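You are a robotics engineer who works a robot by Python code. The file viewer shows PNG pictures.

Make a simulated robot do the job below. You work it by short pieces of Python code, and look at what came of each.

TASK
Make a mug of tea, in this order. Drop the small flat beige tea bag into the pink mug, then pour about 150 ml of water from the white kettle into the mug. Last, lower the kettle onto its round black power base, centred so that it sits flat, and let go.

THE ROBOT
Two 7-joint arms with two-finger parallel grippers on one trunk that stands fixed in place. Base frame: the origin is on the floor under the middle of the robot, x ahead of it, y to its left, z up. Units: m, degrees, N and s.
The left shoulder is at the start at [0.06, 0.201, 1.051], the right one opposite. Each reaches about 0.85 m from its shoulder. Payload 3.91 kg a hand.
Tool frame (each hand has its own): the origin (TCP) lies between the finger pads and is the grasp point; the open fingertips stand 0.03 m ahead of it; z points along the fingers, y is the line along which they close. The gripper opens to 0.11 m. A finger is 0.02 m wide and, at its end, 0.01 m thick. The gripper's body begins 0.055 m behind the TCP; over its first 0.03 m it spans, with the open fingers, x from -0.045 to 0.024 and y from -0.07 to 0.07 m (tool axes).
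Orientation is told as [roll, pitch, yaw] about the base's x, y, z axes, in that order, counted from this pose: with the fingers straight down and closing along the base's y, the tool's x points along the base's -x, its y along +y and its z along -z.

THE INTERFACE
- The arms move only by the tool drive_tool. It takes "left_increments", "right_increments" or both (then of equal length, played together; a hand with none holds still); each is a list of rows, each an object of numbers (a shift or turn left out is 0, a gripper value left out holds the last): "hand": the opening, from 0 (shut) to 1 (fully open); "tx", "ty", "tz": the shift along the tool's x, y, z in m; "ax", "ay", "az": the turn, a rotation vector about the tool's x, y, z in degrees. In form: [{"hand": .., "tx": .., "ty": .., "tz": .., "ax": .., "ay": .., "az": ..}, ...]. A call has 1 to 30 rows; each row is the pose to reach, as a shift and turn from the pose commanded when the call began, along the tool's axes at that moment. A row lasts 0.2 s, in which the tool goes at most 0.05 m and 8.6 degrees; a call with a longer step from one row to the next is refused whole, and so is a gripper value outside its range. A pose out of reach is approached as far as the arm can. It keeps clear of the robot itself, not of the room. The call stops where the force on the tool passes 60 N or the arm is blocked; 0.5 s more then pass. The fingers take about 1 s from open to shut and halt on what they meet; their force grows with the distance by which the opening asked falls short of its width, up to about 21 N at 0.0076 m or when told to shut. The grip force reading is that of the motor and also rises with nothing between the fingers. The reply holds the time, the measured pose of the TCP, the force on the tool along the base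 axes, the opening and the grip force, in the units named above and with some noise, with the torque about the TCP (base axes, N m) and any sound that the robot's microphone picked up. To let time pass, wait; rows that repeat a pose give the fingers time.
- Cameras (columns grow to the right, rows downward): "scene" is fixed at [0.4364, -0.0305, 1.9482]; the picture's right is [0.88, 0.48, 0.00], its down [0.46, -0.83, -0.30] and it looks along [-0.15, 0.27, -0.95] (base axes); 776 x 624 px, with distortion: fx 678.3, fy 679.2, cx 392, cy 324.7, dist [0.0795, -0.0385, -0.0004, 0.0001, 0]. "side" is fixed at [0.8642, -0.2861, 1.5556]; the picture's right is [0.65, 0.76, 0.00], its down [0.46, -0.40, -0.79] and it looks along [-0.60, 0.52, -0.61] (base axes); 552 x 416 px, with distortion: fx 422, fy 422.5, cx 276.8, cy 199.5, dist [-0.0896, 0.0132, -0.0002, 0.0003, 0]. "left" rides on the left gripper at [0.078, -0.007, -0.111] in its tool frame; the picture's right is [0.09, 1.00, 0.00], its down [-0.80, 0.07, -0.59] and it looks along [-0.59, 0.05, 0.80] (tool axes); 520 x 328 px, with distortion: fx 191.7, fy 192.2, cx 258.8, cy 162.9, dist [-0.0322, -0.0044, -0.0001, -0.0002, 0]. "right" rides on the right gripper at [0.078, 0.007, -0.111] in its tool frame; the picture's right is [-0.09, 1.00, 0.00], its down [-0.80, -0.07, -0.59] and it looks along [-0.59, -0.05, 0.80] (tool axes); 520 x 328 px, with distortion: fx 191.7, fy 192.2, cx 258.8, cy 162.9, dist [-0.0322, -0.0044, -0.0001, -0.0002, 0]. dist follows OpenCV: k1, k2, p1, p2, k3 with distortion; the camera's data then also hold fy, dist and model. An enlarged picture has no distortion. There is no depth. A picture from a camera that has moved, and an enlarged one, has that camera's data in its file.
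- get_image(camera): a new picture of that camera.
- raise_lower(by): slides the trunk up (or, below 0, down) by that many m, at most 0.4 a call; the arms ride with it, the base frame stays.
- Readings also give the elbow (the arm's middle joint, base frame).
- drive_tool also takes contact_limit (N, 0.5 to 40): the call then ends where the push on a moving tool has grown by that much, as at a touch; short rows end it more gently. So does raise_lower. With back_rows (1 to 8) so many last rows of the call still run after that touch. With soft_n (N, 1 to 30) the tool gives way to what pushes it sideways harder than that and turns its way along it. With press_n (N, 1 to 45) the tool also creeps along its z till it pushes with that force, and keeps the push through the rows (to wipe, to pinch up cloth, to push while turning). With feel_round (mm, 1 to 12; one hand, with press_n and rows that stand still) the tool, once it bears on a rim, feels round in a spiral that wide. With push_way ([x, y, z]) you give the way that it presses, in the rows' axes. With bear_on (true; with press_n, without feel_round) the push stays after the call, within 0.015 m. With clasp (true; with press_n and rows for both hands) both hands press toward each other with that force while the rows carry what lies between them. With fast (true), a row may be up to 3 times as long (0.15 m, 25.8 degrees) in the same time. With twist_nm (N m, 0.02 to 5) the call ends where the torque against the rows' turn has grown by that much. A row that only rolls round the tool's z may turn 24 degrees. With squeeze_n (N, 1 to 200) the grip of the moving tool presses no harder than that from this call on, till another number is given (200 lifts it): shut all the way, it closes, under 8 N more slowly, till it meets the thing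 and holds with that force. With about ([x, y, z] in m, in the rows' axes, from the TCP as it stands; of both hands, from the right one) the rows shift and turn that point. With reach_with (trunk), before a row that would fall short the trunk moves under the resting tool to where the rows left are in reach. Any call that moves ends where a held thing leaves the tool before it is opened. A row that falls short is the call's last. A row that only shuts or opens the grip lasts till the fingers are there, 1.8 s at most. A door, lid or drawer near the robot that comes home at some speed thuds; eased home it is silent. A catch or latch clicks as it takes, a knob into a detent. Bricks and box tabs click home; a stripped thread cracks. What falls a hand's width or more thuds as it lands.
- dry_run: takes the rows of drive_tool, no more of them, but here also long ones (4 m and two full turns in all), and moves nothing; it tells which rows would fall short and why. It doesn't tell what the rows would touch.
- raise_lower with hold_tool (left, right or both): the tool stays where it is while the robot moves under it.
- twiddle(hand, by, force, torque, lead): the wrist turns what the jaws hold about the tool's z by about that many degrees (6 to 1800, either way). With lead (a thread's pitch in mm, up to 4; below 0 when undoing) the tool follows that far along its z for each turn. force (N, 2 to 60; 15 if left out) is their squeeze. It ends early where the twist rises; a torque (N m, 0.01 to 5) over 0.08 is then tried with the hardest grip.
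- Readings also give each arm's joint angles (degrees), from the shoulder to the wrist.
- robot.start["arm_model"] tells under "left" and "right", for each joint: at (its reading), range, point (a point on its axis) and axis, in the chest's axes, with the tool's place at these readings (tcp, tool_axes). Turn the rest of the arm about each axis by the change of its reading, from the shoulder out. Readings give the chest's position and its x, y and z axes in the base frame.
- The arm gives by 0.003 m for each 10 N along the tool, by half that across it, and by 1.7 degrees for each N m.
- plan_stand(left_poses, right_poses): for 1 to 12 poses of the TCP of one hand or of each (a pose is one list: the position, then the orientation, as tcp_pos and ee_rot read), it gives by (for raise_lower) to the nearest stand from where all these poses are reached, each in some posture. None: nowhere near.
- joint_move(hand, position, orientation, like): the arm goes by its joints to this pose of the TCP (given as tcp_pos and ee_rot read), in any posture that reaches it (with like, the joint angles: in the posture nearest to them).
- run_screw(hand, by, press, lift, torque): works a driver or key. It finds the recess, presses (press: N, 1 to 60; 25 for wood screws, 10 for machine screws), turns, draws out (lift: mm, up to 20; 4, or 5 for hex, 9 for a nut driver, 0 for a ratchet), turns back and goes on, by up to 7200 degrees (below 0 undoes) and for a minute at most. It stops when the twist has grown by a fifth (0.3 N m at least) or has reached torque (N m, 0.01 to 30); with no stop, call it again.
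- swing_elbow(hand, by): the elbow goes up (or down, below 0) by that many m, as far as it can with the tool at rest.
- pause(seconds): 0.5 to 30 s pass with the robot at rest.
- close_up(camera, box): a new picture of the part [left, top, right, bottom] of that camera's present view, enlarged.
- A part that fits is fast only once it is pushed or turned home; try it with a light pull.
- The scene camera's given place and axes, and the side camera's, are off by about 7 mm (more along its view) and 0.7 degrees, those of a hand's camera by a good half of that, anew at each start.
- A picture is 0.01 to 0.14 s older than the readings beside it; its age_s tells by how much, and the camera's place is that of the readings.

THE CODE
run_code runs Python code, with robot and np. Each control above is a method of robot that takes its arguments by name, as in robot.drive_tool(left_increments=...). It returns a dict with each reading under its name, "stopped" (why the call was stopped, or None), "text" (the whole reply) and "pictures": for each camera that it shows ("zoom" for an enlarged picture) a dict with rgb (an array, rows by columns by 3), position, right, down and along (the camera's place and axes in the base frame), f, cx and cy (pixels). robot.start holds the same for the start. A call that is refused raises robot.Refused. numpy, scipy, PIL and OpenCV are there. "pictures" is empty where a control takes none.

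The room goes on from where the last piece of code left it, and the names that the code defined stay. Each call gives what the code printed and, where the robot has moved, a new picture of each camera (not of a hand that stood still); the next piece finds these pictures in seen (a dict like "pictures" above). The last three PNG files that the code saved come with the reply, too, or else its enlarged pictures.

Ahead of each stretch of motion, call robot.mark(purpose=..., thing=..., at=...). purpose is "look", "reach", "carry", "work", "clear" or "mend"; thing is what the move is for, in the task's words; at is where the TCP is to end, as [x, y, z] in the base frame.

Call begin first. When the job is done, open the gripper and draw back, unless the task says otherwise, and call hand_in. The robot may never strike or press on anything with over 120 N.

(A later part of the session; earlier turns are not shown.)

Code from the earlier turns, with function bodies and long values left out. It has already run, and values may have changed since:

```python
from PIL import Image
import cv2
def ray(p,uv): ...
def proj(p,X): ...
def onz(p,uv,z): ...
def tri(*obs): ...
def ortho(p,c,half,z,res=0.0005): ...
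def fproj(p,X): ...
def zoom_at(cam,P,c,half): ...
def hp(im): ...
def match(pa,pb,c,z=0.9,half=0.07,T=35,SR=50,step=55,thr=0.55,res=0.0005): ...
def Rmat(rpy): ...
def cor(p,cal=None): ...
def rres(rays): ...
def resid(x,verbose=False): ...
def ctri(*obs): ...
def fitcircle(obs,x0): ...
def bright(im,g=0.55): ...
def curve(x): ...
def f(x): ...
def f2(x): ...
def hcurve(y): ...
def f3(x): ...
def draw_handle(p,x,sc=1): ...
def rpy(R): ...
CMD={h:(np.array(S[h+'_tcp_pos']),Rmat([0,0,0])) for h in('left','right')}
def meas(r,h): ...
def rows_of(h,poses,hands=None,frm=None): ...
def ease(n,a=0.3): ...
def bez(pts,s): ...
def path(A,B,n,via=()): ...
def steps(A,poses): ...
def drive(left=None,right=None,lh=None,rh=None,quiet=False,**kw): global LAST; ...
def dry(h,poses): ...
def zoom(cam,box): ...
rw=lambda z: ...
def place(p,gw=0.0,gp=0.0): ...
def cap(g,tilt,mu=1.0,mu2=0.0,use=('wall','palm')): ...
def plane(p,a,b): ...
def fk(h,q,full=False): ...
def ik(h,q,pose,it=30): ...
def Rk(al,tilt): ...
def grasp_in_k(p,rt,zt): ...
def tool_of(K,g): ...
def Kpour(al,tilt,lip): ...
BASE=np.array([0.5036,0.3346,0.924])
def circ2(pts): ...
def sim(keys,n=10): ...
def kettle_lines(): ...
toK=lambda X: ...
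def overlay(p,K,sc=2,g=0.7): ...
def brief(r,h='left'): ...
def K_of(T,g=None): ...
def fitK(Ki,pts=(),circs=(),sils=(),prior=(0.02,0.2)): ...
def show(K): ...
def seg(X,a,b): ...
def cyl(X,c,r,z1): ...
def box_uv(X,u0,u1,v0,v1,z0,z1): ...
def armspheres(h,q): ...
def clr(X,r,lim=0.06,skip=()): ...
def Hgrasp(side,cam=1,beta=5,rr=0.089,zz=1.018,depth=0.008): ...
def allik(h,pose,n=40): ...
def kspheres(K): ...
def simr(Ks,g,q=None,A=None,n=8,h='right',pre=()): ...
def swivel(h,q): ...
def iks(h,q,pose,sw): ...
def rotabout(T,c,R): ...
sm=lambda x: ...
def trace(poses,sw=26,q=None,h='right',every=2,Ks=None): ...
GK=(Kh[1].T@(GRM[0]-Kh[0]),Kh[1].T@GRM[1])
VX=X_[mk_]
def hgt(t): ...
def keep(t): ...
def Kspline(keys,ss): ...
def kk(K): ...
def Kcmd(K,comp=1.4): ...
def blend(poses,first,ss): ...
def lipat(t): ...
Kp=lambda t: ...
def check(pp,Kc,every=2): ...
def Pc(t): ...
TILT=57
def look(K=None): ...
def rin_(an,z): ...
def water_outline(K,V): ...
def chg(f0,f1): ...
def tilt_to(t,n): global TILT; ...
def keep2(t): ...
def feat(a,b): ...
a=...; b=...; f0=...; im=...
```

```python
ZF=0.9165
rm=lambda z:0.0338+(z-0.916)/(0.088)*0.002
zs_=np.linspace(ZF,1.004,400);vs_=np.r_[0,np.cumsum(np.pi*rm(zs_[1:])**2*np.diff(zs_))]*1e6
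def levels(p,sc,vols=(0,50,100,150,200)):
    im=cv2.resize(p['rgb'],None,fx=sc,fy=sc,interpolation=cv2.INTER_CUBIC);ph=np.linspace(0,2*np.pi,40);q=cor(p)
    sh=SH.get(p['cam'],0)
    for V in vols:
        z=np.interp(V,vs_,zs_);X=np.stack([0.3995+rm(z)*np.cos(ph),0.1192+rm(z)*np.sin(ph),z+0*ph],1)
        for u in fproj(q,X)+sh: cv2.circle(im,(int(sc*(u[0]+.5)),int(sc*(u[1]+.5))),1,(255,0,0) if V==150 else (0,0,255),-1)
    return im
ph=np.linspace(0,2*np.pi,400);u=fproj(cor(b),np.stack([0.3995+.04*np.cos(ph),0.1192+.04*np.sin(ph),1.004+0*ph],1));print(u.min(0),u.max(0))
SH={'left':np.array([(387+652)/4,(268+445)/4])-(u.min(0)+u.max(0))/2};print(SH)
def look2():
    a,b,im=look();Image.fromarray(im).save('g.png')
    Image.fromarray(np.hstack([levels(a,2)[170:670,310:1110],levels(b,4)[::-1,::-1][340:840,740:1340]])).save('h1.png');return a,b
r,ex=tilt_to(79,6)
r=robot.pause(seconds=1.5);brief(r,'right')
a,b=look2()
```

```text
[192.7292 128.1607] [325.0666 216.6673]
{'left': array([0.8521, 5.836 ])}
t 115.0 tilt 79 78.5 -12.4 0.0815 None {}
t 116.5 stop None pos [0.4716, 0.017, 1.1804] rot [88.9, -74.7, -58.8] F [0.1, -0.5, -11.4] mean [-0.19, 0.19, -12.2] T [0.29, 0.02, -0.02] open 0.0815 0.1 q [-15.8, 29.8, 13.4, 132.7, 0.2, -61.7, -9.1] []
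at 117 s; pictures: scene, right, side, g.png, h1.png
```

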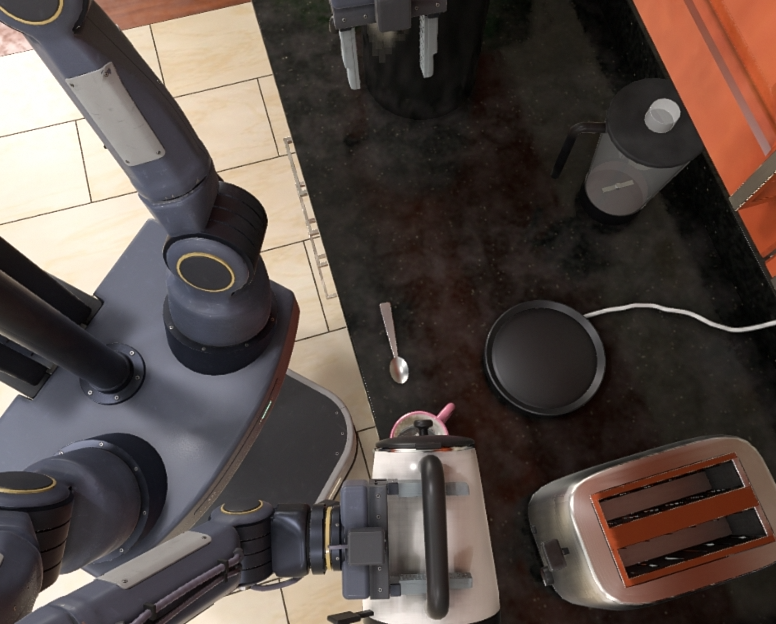

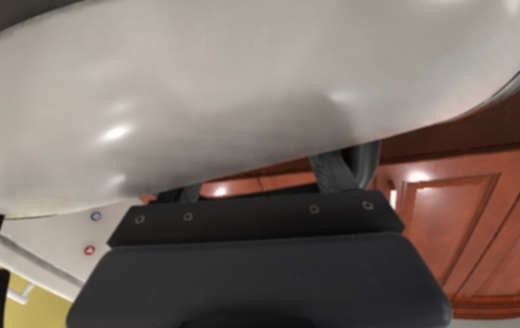

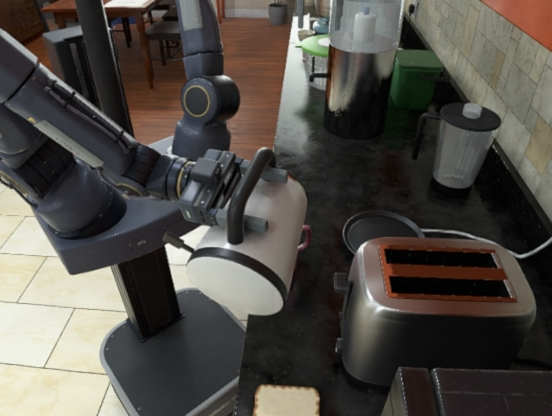

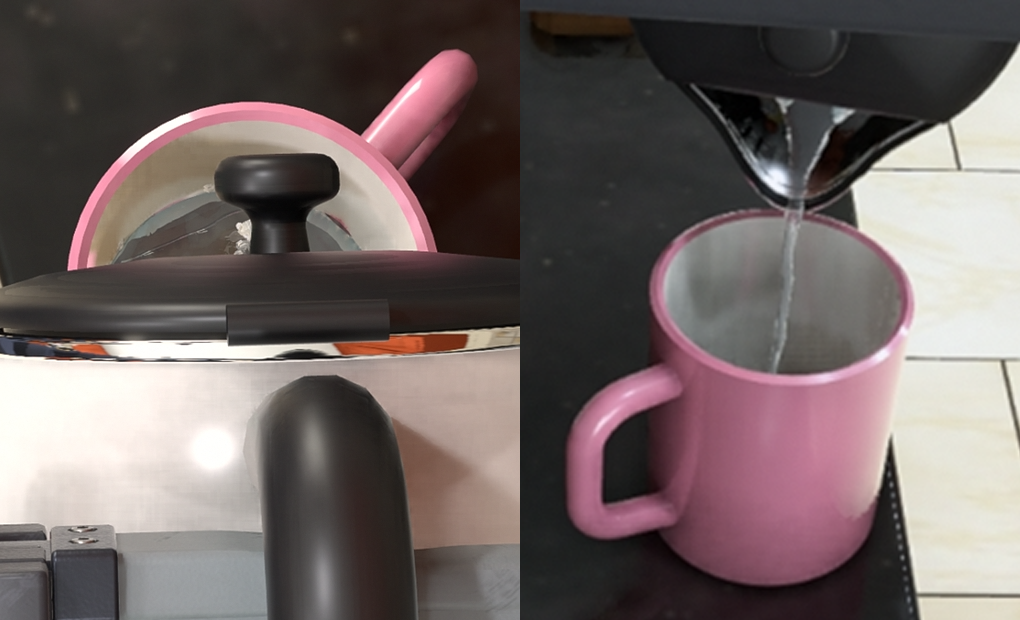

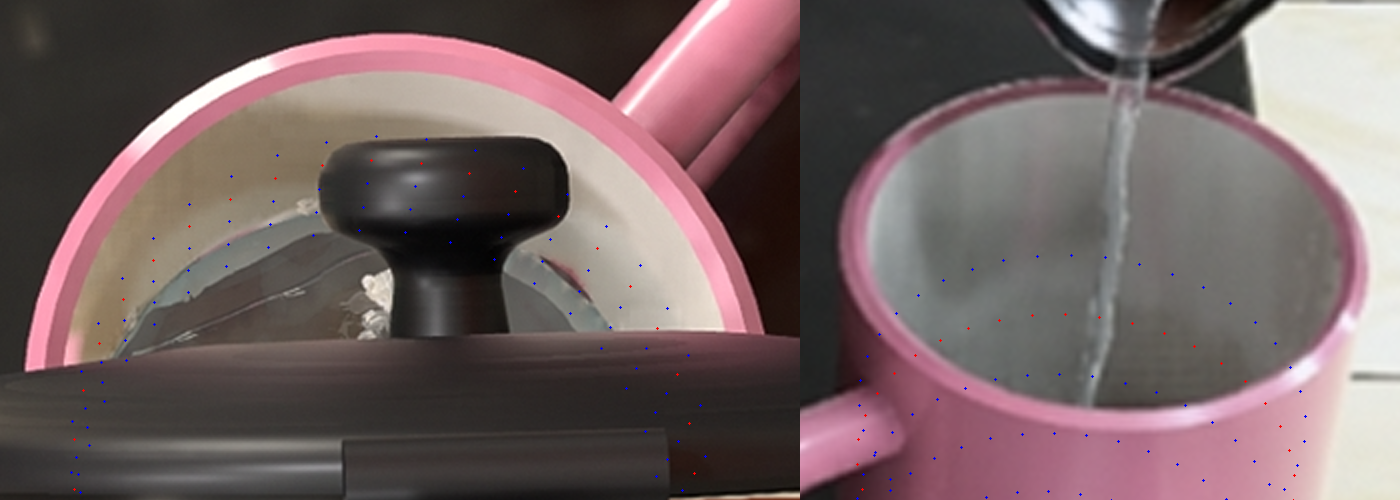

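```python
r,ex=tilt_to(79.75,3)
r=robot.pause(seconds=1.5);brief(r,'right')
a,b=look2()
```

```text
t 119.8 tilt 79.75 79.0 -12.4 0.0815 None {}
t 121.3 stop None pos [0.4703, 0.0176, 1.182] rot [89.1, -75.3, -59.0] F [0.4, -0.2, -11.1] mean [0.31, -0.29, -11.92] T [0.29, 0.07, 0.02] open 0.0815 0.0 q [-16.2, 29.6, 13.4, 132.7, 0.6, -61.6, -9.6] []
at 121 s; pictures: scene, side, g.png, h1.png
```

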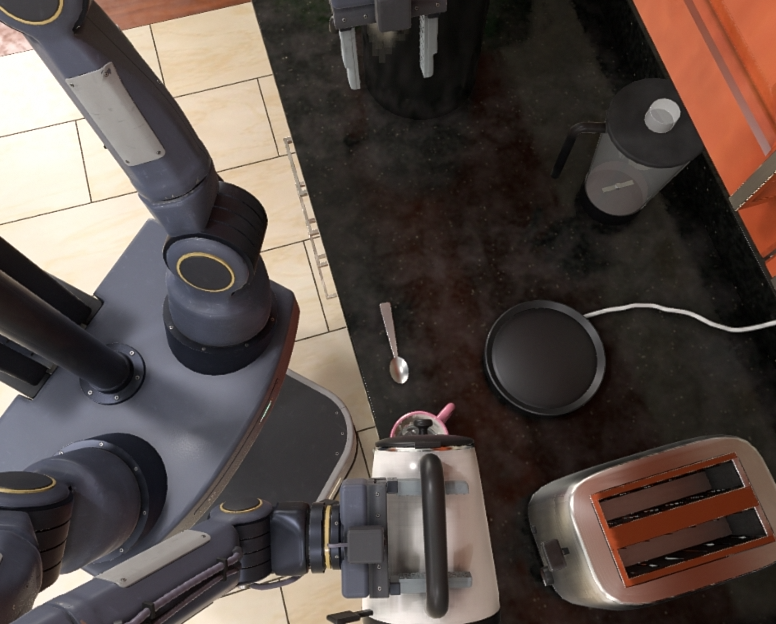

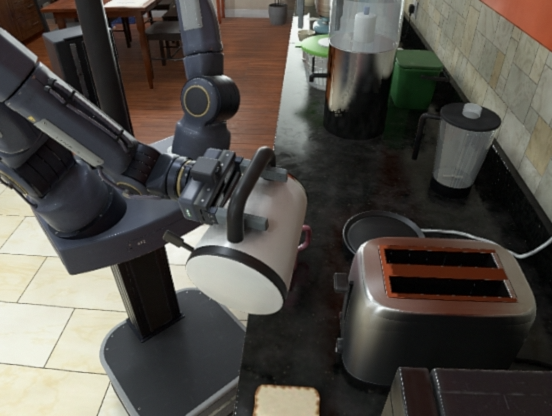

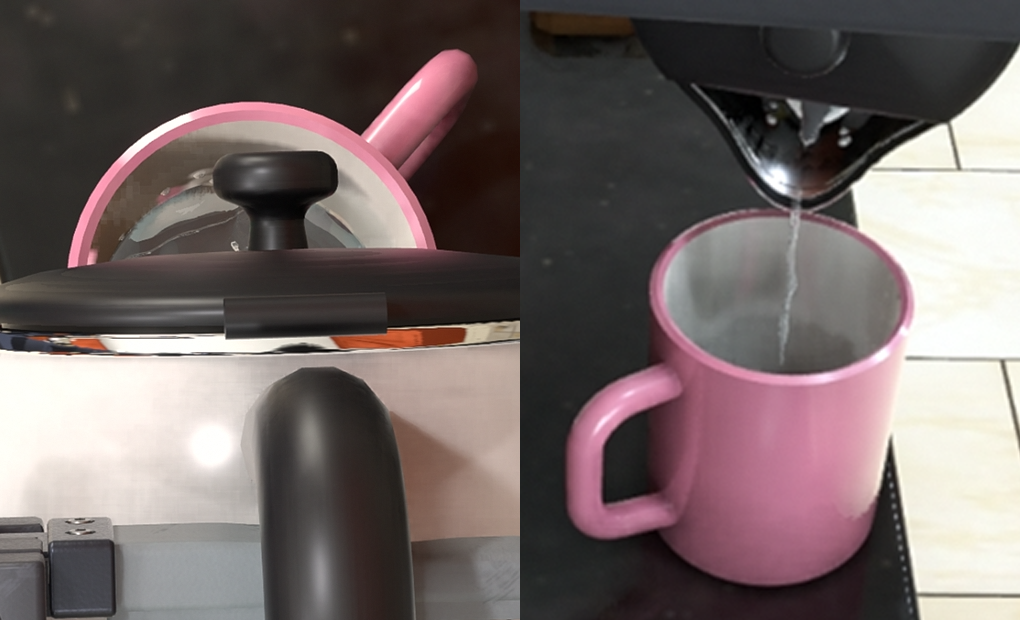

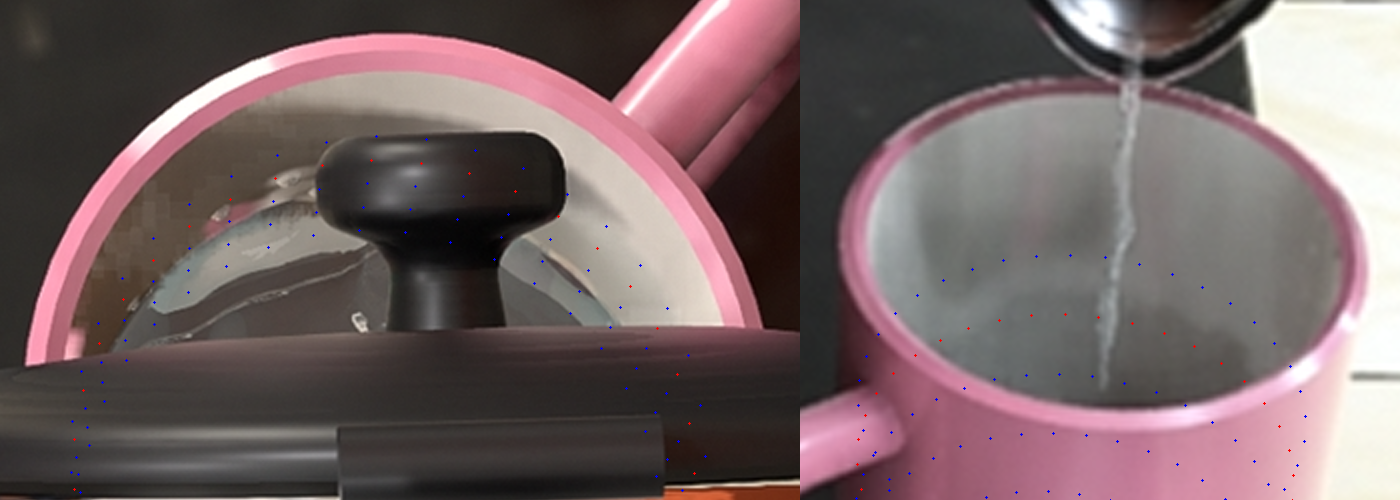

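```python
r,ex=tilt_to(81.25,4)
r=robot.pause(seconds=2.5);brief(r,'right')
a,b=look2()
```

```text
t 124.8 tilt 81.25 80.6 -12.2 0.0815 None {}
t 127.3 stop None pos [0.4678, 0.0215, 1.1857] rot [89.4, -76.8, -59.2] F [-0.2, 0.5, -12.2] mean [-0.09, 0.09, -11.46] T [0.32, 0.05, 0.0] open 0.0816 0.1 q [-17.5, 29.5, 13.3, 132.6, 1.9, -61.6, -11.6] []
at 127 s; pictures: scene, right, side, g.png, h1.png
```

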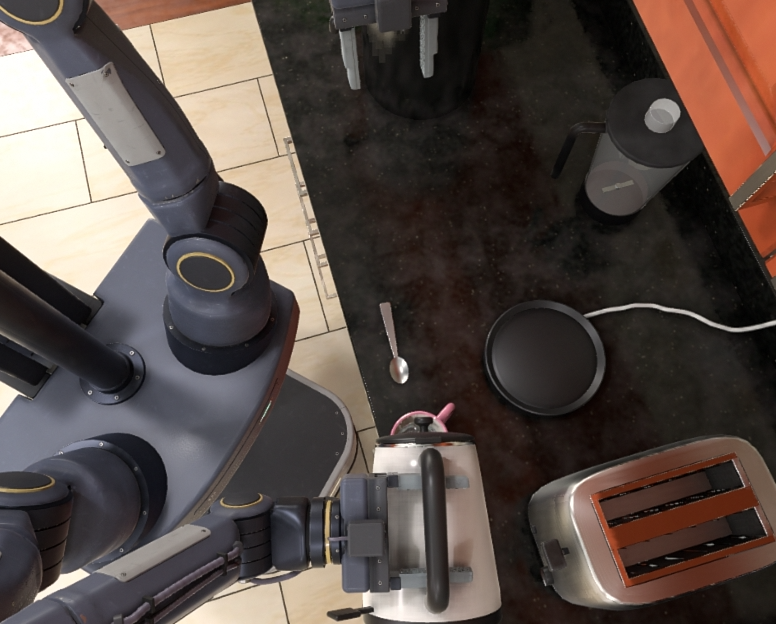

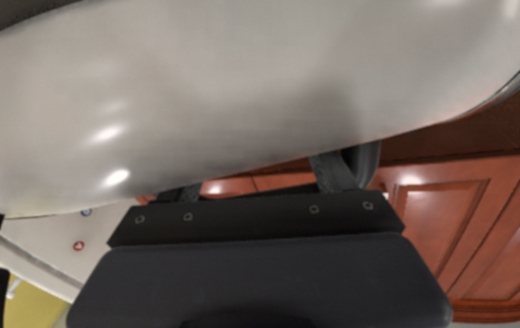

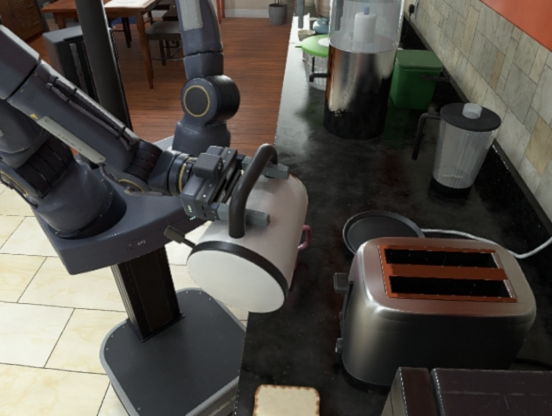

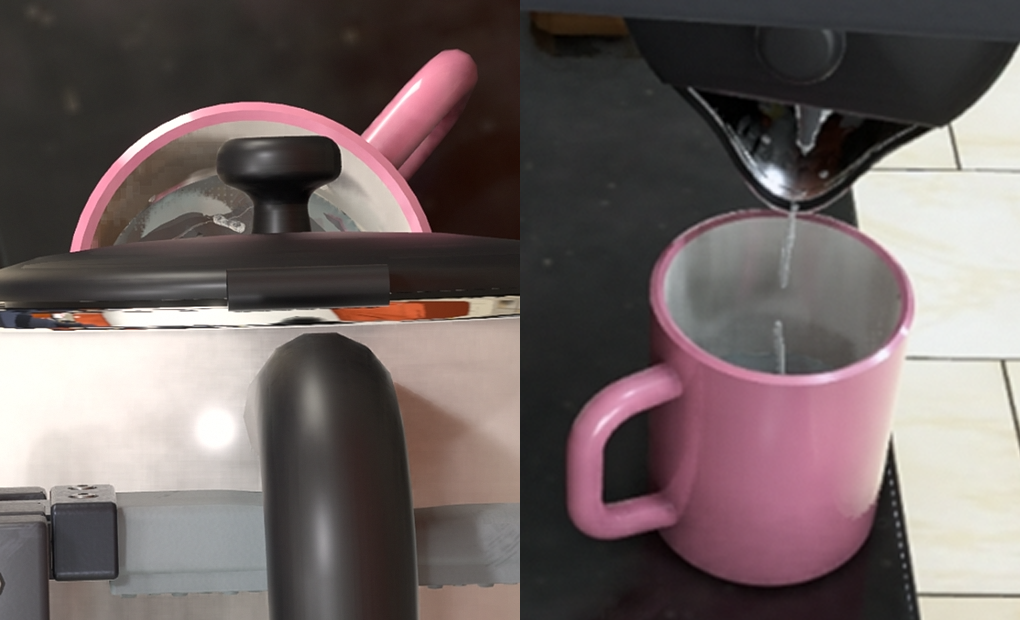

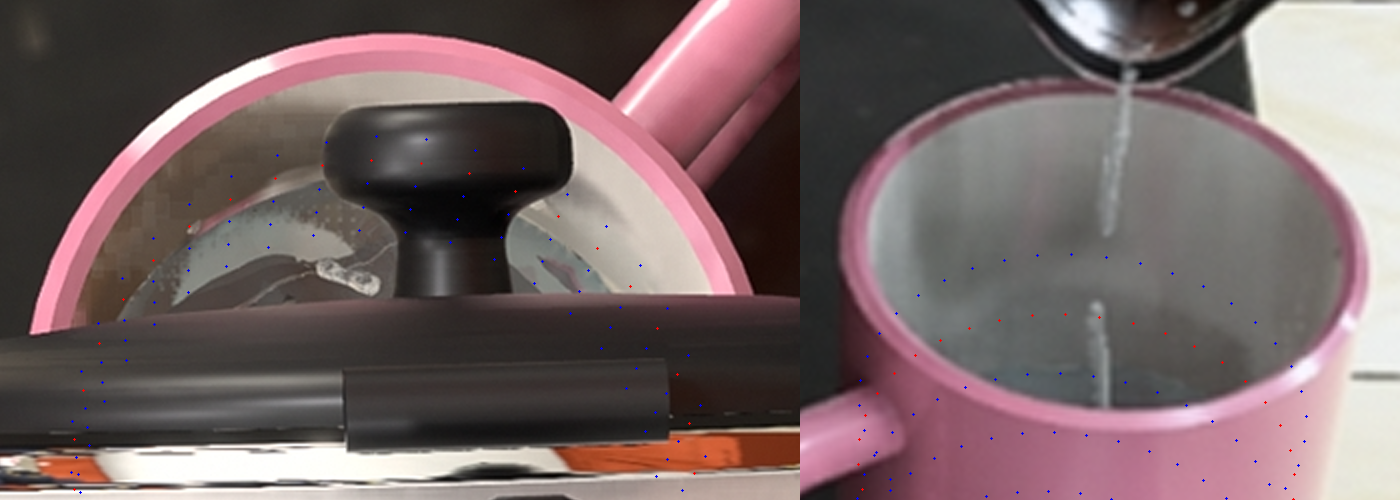

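```python
r,ex=tilt_to(83.25,5)
r=robot.pause(seconds=2.5);brief(r,'right')
a,b=look2()
```

```text
t 130.8 tilt 83.25 82.8 -11.2 0.0816 None {}
t 133.4 stop None pos [0.4648, 0.0248, 1.1884] rot [89.3, -79.0, -59.2] F [-0.6, 0.2, -10.5] mean [0.06, -0.04, -11.15] T [0.31, 0.06, 0.04] open 0.0816 0.1 q [-18.8, 29.0, 13.2, 132.7, 3.3, -61.4, -13.9] []
at 134 s; pictures: scene, right, side, g.png, h1.png
```

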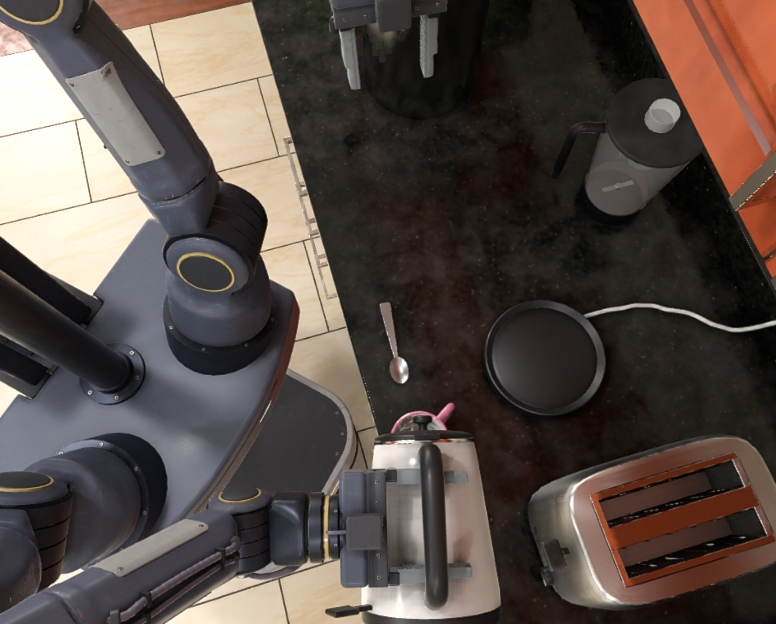

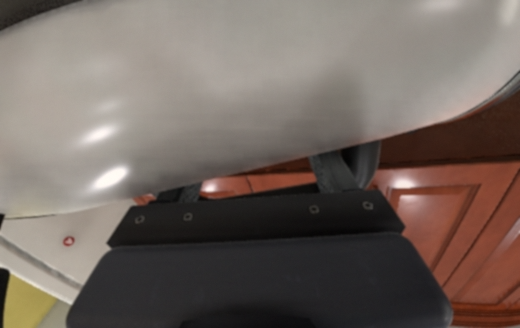

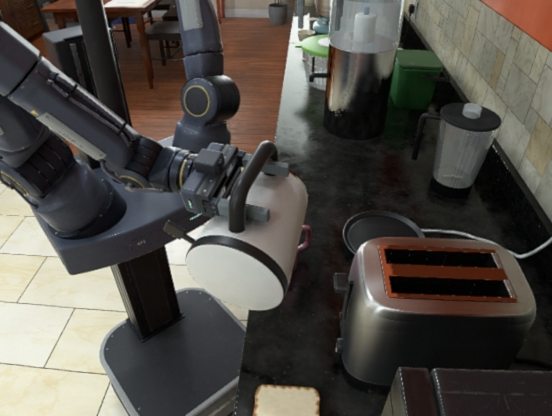

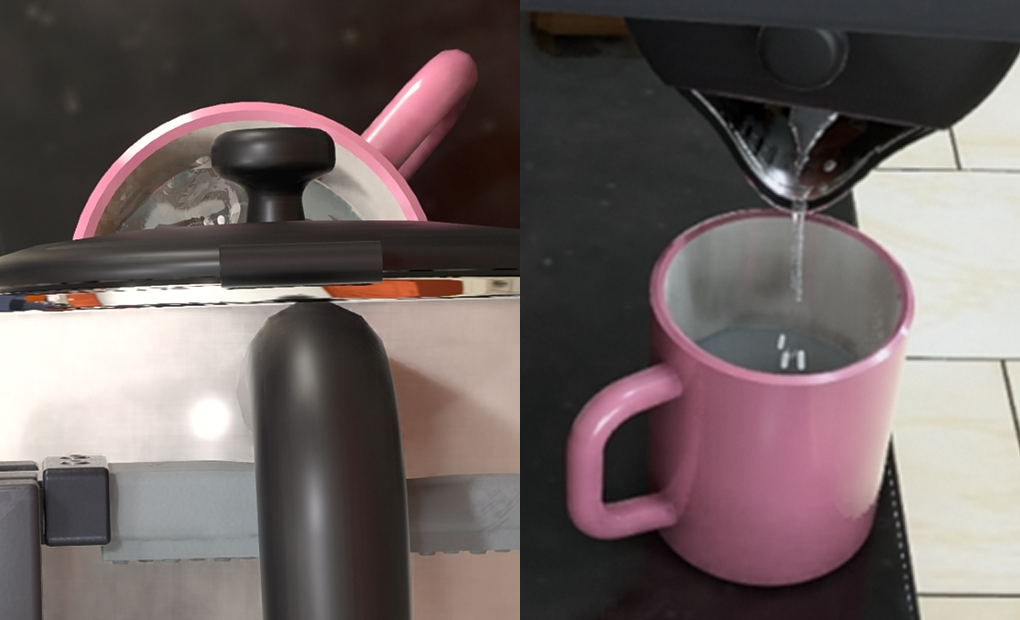

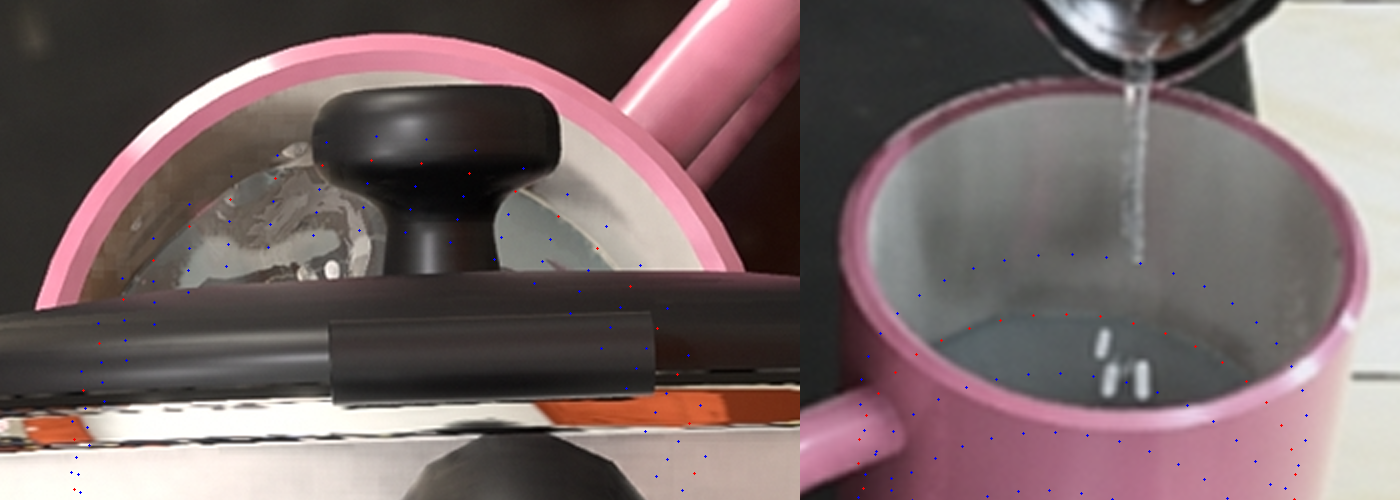

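```python
robot.mark(purpose='work',thing='white kettle',at=Pc(60)[0].tolist())
r=drive(right=[Pc(TILT+(60-TILT)*s) for s in ease(12)],quiet=True);TILT=60;brief(r,'right')
r=robot.pause(seconds=2.0);LAST=r;brief(r,'right')
a,b=look2()
```

```text
t 136.2 stop None pos [0.4949, -0.0237, 1.1498] rot [89.7, -56.1, -59.5] F [0.1, -0.4, -11.1] mean None T [0.0, -0.09, 0.02] open 0.0816 0.0 q [-2.9, 33.6, 14.9, 131.9, -12.9, -63.1, 11.8] []
t 138.3 stop None pos [0.4949, -0.0236, 1.1498] rot [89.7, -56.1, -59.5] F [0.5, -0.1, -10.4] mean [0.21, 0.01, -11.01] T [0.02, -0.11, -0.02] open 0.0816 0.1 q [-2.9, 33.6, 14.9, 131.9, -12.9, -63.1, 11.8] []
at 138 s; pictures: scene, right, side, g.png, h1.png
```

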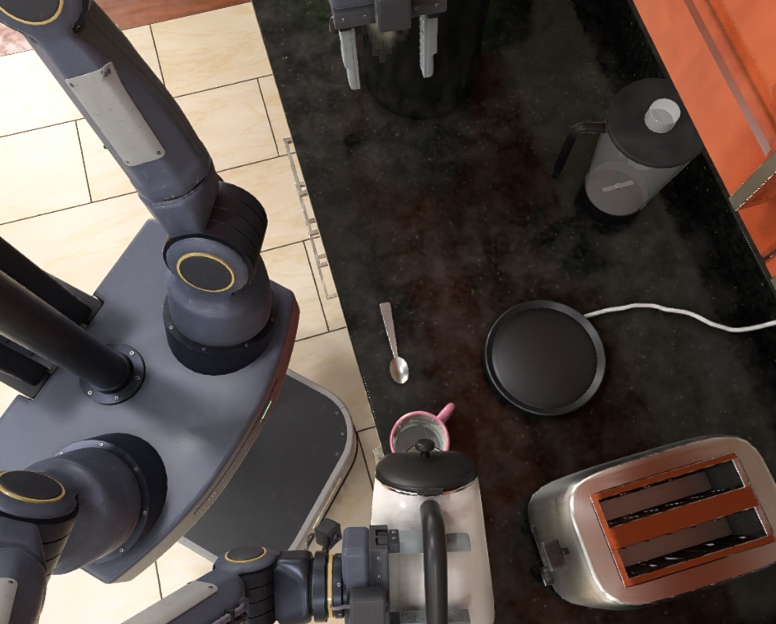

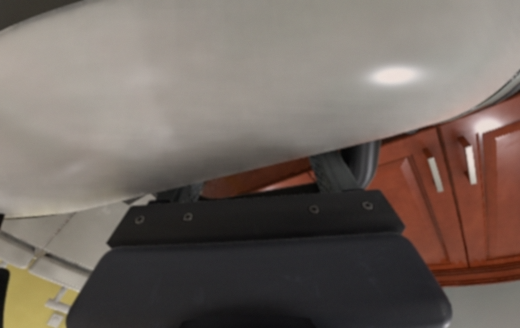

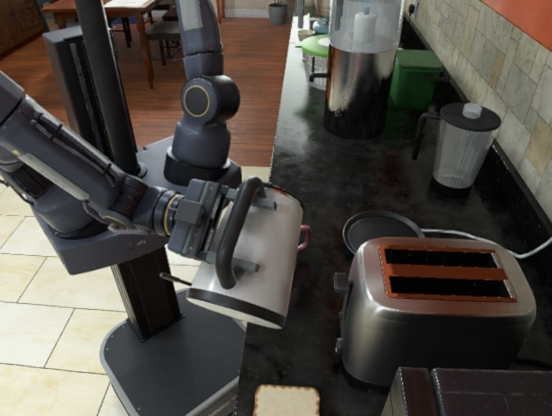

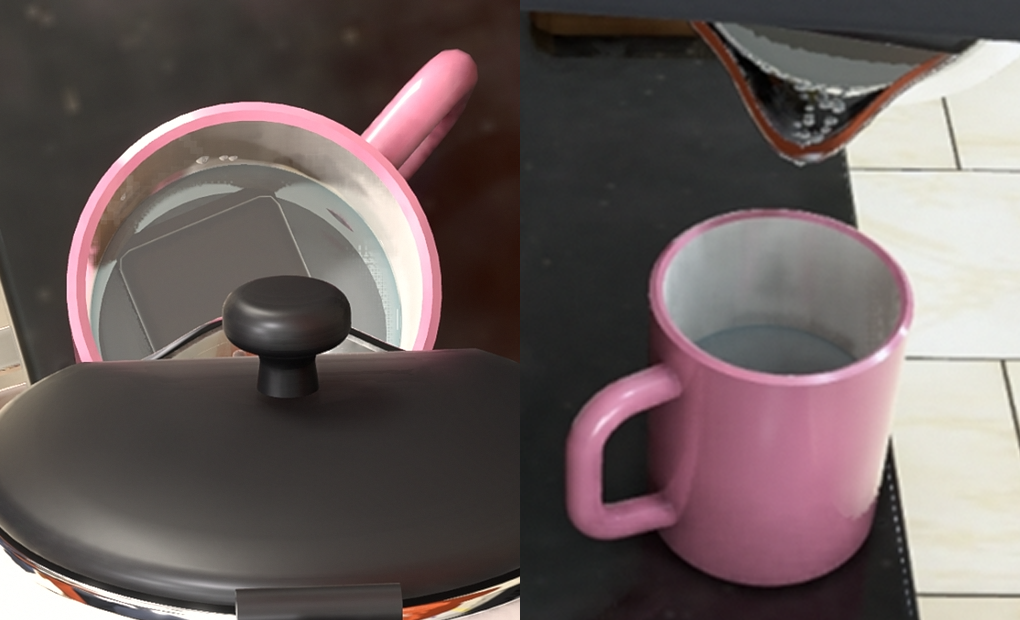

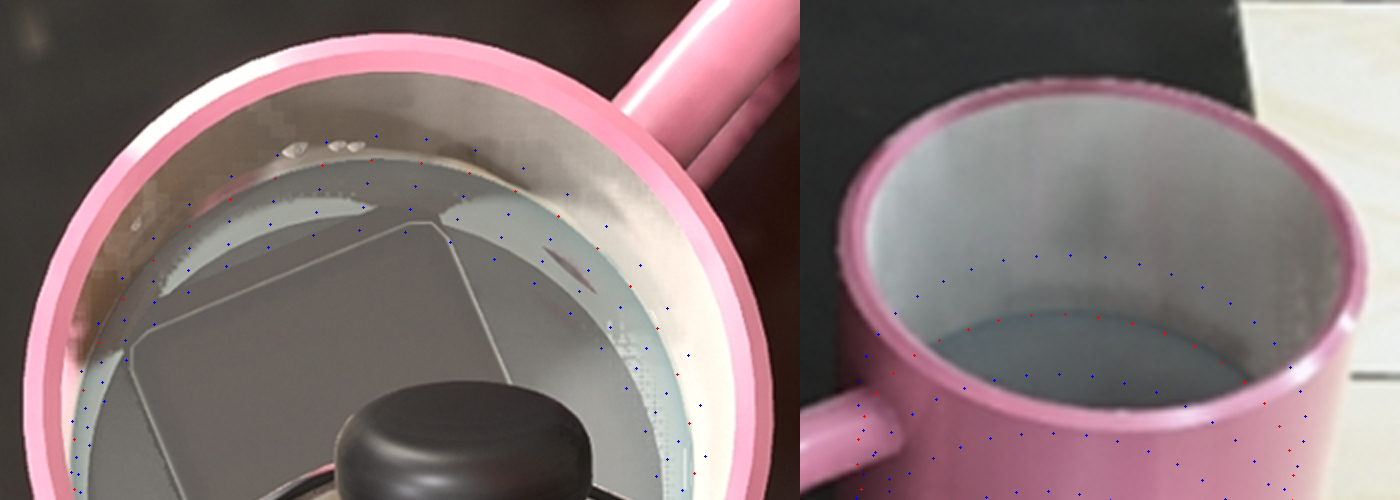

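```python
Kn=K_of(meas(LAST,'right'));ALB=72
ck=[kk(Kp(60)),[.503,-.058,1.025,120,42],[.465,.0,1.056,116,23],[.42,.11,1.06,102,6],[.452,.235,1.04,84,0],[.493,.315,.992,74,0],[*BASE[:2],BASE[2]+0.028,ALB,0]]
ss=ease(30,0.25);Kc=Kspline(ck,ss);pp=blend([Kcmd(K,1.25) for K in Kc],Kcmd(Kp(60),1.25),np.minimum(1,ss*2));print(steps(CMD['right'],pp))
check(pp,Kc,1);fin=Kcmd((BASE-[0,0,.004],Rk(ALB,0)),0)
d=dry('right',pp[1::2]+[fin,(fin[0]-0.065*fin[1][:,2],fin[1])])
BB=zoom('scene',[470,290,630,425]);BS=zoom('side',[335,195,435,270]);BL=zoom('left',[270,92,360,155])
```

```text
(np.float64(0.023186412698135962), np.float64(6.975340234374365))
0 [ -3.  34.  15. 132. -12. -63.  11.] 0.0 {} {'mug': 0.035, 'ctr': 0.039} Ltip 0.395 Lsh 0.266
1 [ -3.  34.  15. 131. -12. -63.  13.] 0.0 {} {'mug': 0.039, 'ctr': 0.04} Ltip 0.395 Lsh 0.267
2 [ -1.  33.  16. 131. -13. -61.  16.] 0.0 {} {'mug': 0.046, 'ctr': 0.044} Ltip 0.394 Lsh 0.27
3 [  1.  32.  17. 130. -15. -59.  22.] 0.0 {} {'mug': 0.056, 'ctr': 0.05} Ltip 0.394 Lsh 0.275
4 [  4.  30.  19. 130. -16. -57.  29.] 0.0 {} {'ctr': 0.059} Ltip 0.397 Lsh 0.281
5 [  6.  29.  21. 129. -16. -55.  36.] 0.0 {} {} Ltip 0.394 Lsh 0.286
6 [  7.  28.  23. 130. -14. -54.  41.] 0.0 {} {} Ltip 0.379 Lsh 0.286
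7 [  5.  27.  25. 131.  -8. -55.  42.] 0.0 {} {'toast': 0.058, 'mug': 0.046} Ltip 0.362 Lsh 0.282
8 [  2.  27.  26. 132.  -1. -57.  42.] 0.0 {} {'toast': 0.058, 'mug': 0.031} Ltip 0.345 Lsh 0.275
9 [ -1.  28.  28. 133.   6. -61.  42.] 0.0 {} {'mug': 0.029} Ltip 0.329 Lsh 0.266
10 [ -5.  29.  29. 134.  13. -66.  42.] 0.0 {} {'mug': 0.036} Ltip 0.316 Lsh 0.254
11 [ -9.  32.  31. 134.  20. -72.  42.] 0.0 {} {'toast': 0.057, 'mug': 0.041} Ltip 0.305 Lsh 0.24
12 [-12.  36.  32. 133.  26. -79.  43.] 0.0 {} {'toast': 0.053, 'mug': 0.044} Ltip 0.293 Lsh 0.227
13 [-16.  40.  34. 132.  31. -85.  44.] 0.0 {} {'toast': 0.049, 'mug': 0.048} Ltip 0.282 Lsh 0.219
14 [-20.  45.  35. 129.  35. -91.  45.] 0.0 {} {'toast': 0.044, 'mug': 0.054} Ltip 0.273 Lsh 0.214
15 [-24.  49.  35. 125.  39. -96.  45.] 0.0 {} {'toast': 0.042, 'mug': 0.052} Ltip 0.265 Lsh 0.202
16 [ -27.   54.   35.  120.   42. -100.   45.] 0.0 {} {'toast': 0.038, 'mug': 0.048} Ltip 0.26 Lsh 0.196
17 [ -30.   58.   35.  114.   44. -102.   45.] 0.0 {} {'toast': 0.039, 'mug': 0.044} Ltip 0.256 Lsh 0.194
18 [ -33.   62.   35.  108.   46. -105.   44.] 0.0 {} {'toast': 0.041, 'mug': 0.04} Ltip 0.248 Lsh 0.196
19 [ -36.   66.   34.  101.   47. -106.   43.] 0.0 {} {'toast': 0.049, 'mug': 0.035} Ltip 0.242 Lsh 0.203
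20 [ -39.   70.   34.   94.   48. -107.   41.] 0.0 {} {'toast': 0.056, 'mug': 0.042} Ltip 0.238 Lsh 0.213
21 [ -41.   74.   33.   86.   49. -107.   39.] 0.0 {} {'mug': 0.044} Ltip 0.238 Lsh 0.226
22 [ -43.   78.   32.   79.   49. -107.   38.] 0.0 {} {'mug': 0.053} Ltip 0.24 Lsh 0.24
23 [ -45.   82.   31.   72.   49. -107.   37.] 0.0 {} {} Ltip 0.245 Lsh 0.253
24 [ -46.   86.   31.   67.   49. -106.   36.] 0.0 {} {'mug': 0.055, 'base': 0.051} Ltip 0.253 Lsh 0.263
25 [ -47.   88.   30.   64.   49. -106.   36.] 0.0 {} {'mug': 0.051, 'base': 0.038, 'ctr': 0.059} Ltip 0.259 Lsh 0.27
26 [ -48.   90.   30.   61.   49. -105.   36.] 0.0 {} {'mug': 0.05, 'base': 0.028, 'ctr': 0.049} Ltip 0.265 Lsh 0.275
27 [ -48.   91.   30.   60.   49. -105.   36.] 0.0 {} {'mug': 0.049, 'base': 0.023, 'ctr': 0.044} Ltip 0.268 Lsh 0.278
28 [ -48.   92.   30.   59.   49. -105.   36.] 0.0 {} {'mug': 0.049, 'base': 0.02, 'ctr': 0.041} Ltip 0.269 Lsh 0.279
29 [ -48.   92.   30.   59.   49. -105.   36.] 0.0 {} {'mug': 0.049, 'base': 0.02, 'ctr': 0.041} Ltip 0.27 Lsh 0.279
every row is in reach
at 141 s; pictures: scene, side, 297_zoom.png, 298_zoom.png, 299_zoom.png
```

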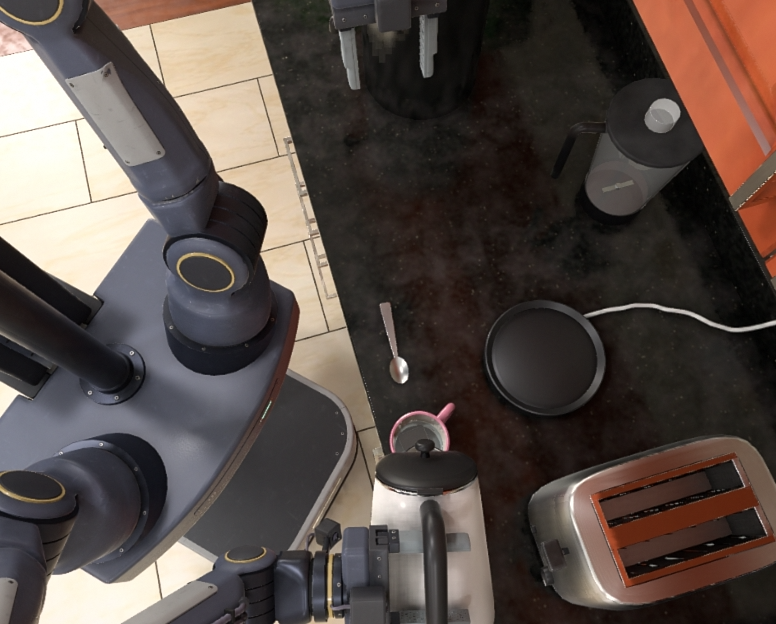

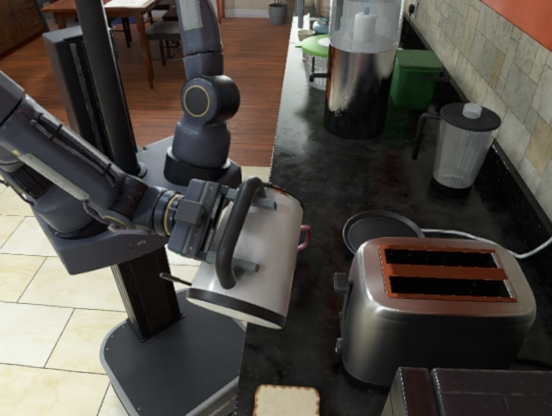

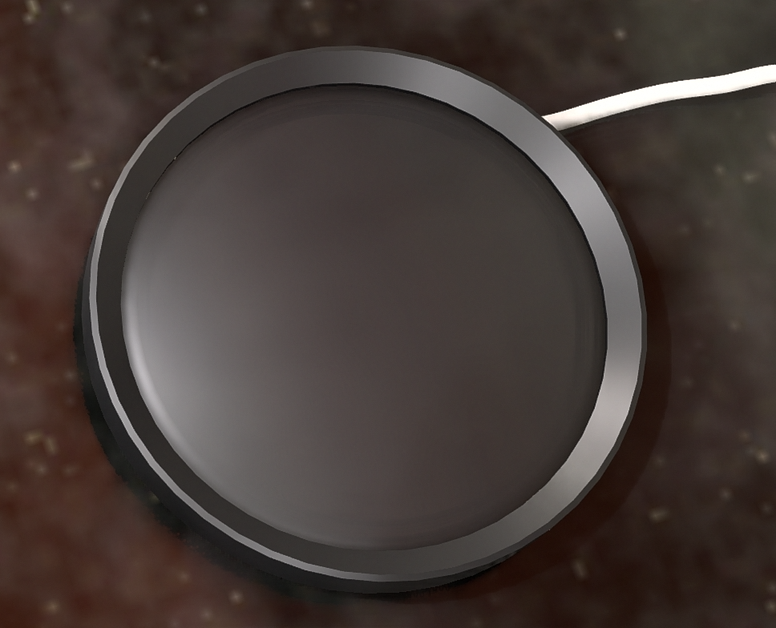

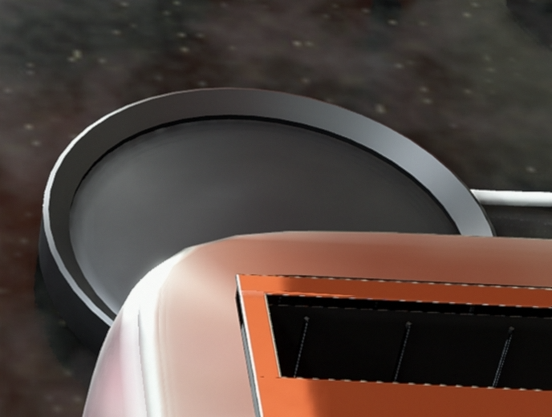

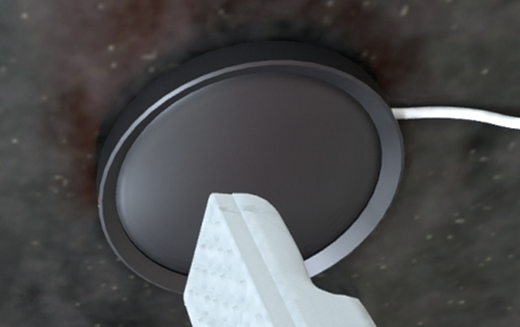

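```python
robot.mark(purpose='carry',thing='white kettle',at=tool_of((BASE,Rk(ALB,0)),GK)[0].tolist())
r=drive(right=pp,quiet=True);brief(r,'right')
Kn=K_of(meas(r,'right'));show(Kn)
E1=zoom('scene',[455,240,655,440]);overlay(E1,Kn,2).save('h1.png')
E2=zoom('side',[330,110,470,250]);overlay(E2,Kn,2).save('h2.png')
E3=zoom('left',[265,90,385,200]);overlay(E3,Kn,2).save('g.png')
```

```text
t 146.9 stop None pos [0.4818, 0.2452, 1.0626] rot [89.8, 3.5, -107.4] F [-0.1, 0.9, -10.5] mean None T [-0.74, 0.12, -0.01] open 0.0816 0.0 q [-51.2, 89.4, 22.6, 61.2, 56.0, -102.0, 38.2] []
K pos [0.5004 0.333  0.9522] yaw,tilt,roll [72.4863  0.3    -0.0006] front edge z 0.9518274963110455 lip [0.5257 0.4131 1.1428]
at 148 s; pictures: scene, right, side, h1.png, h2.png, g.png
```

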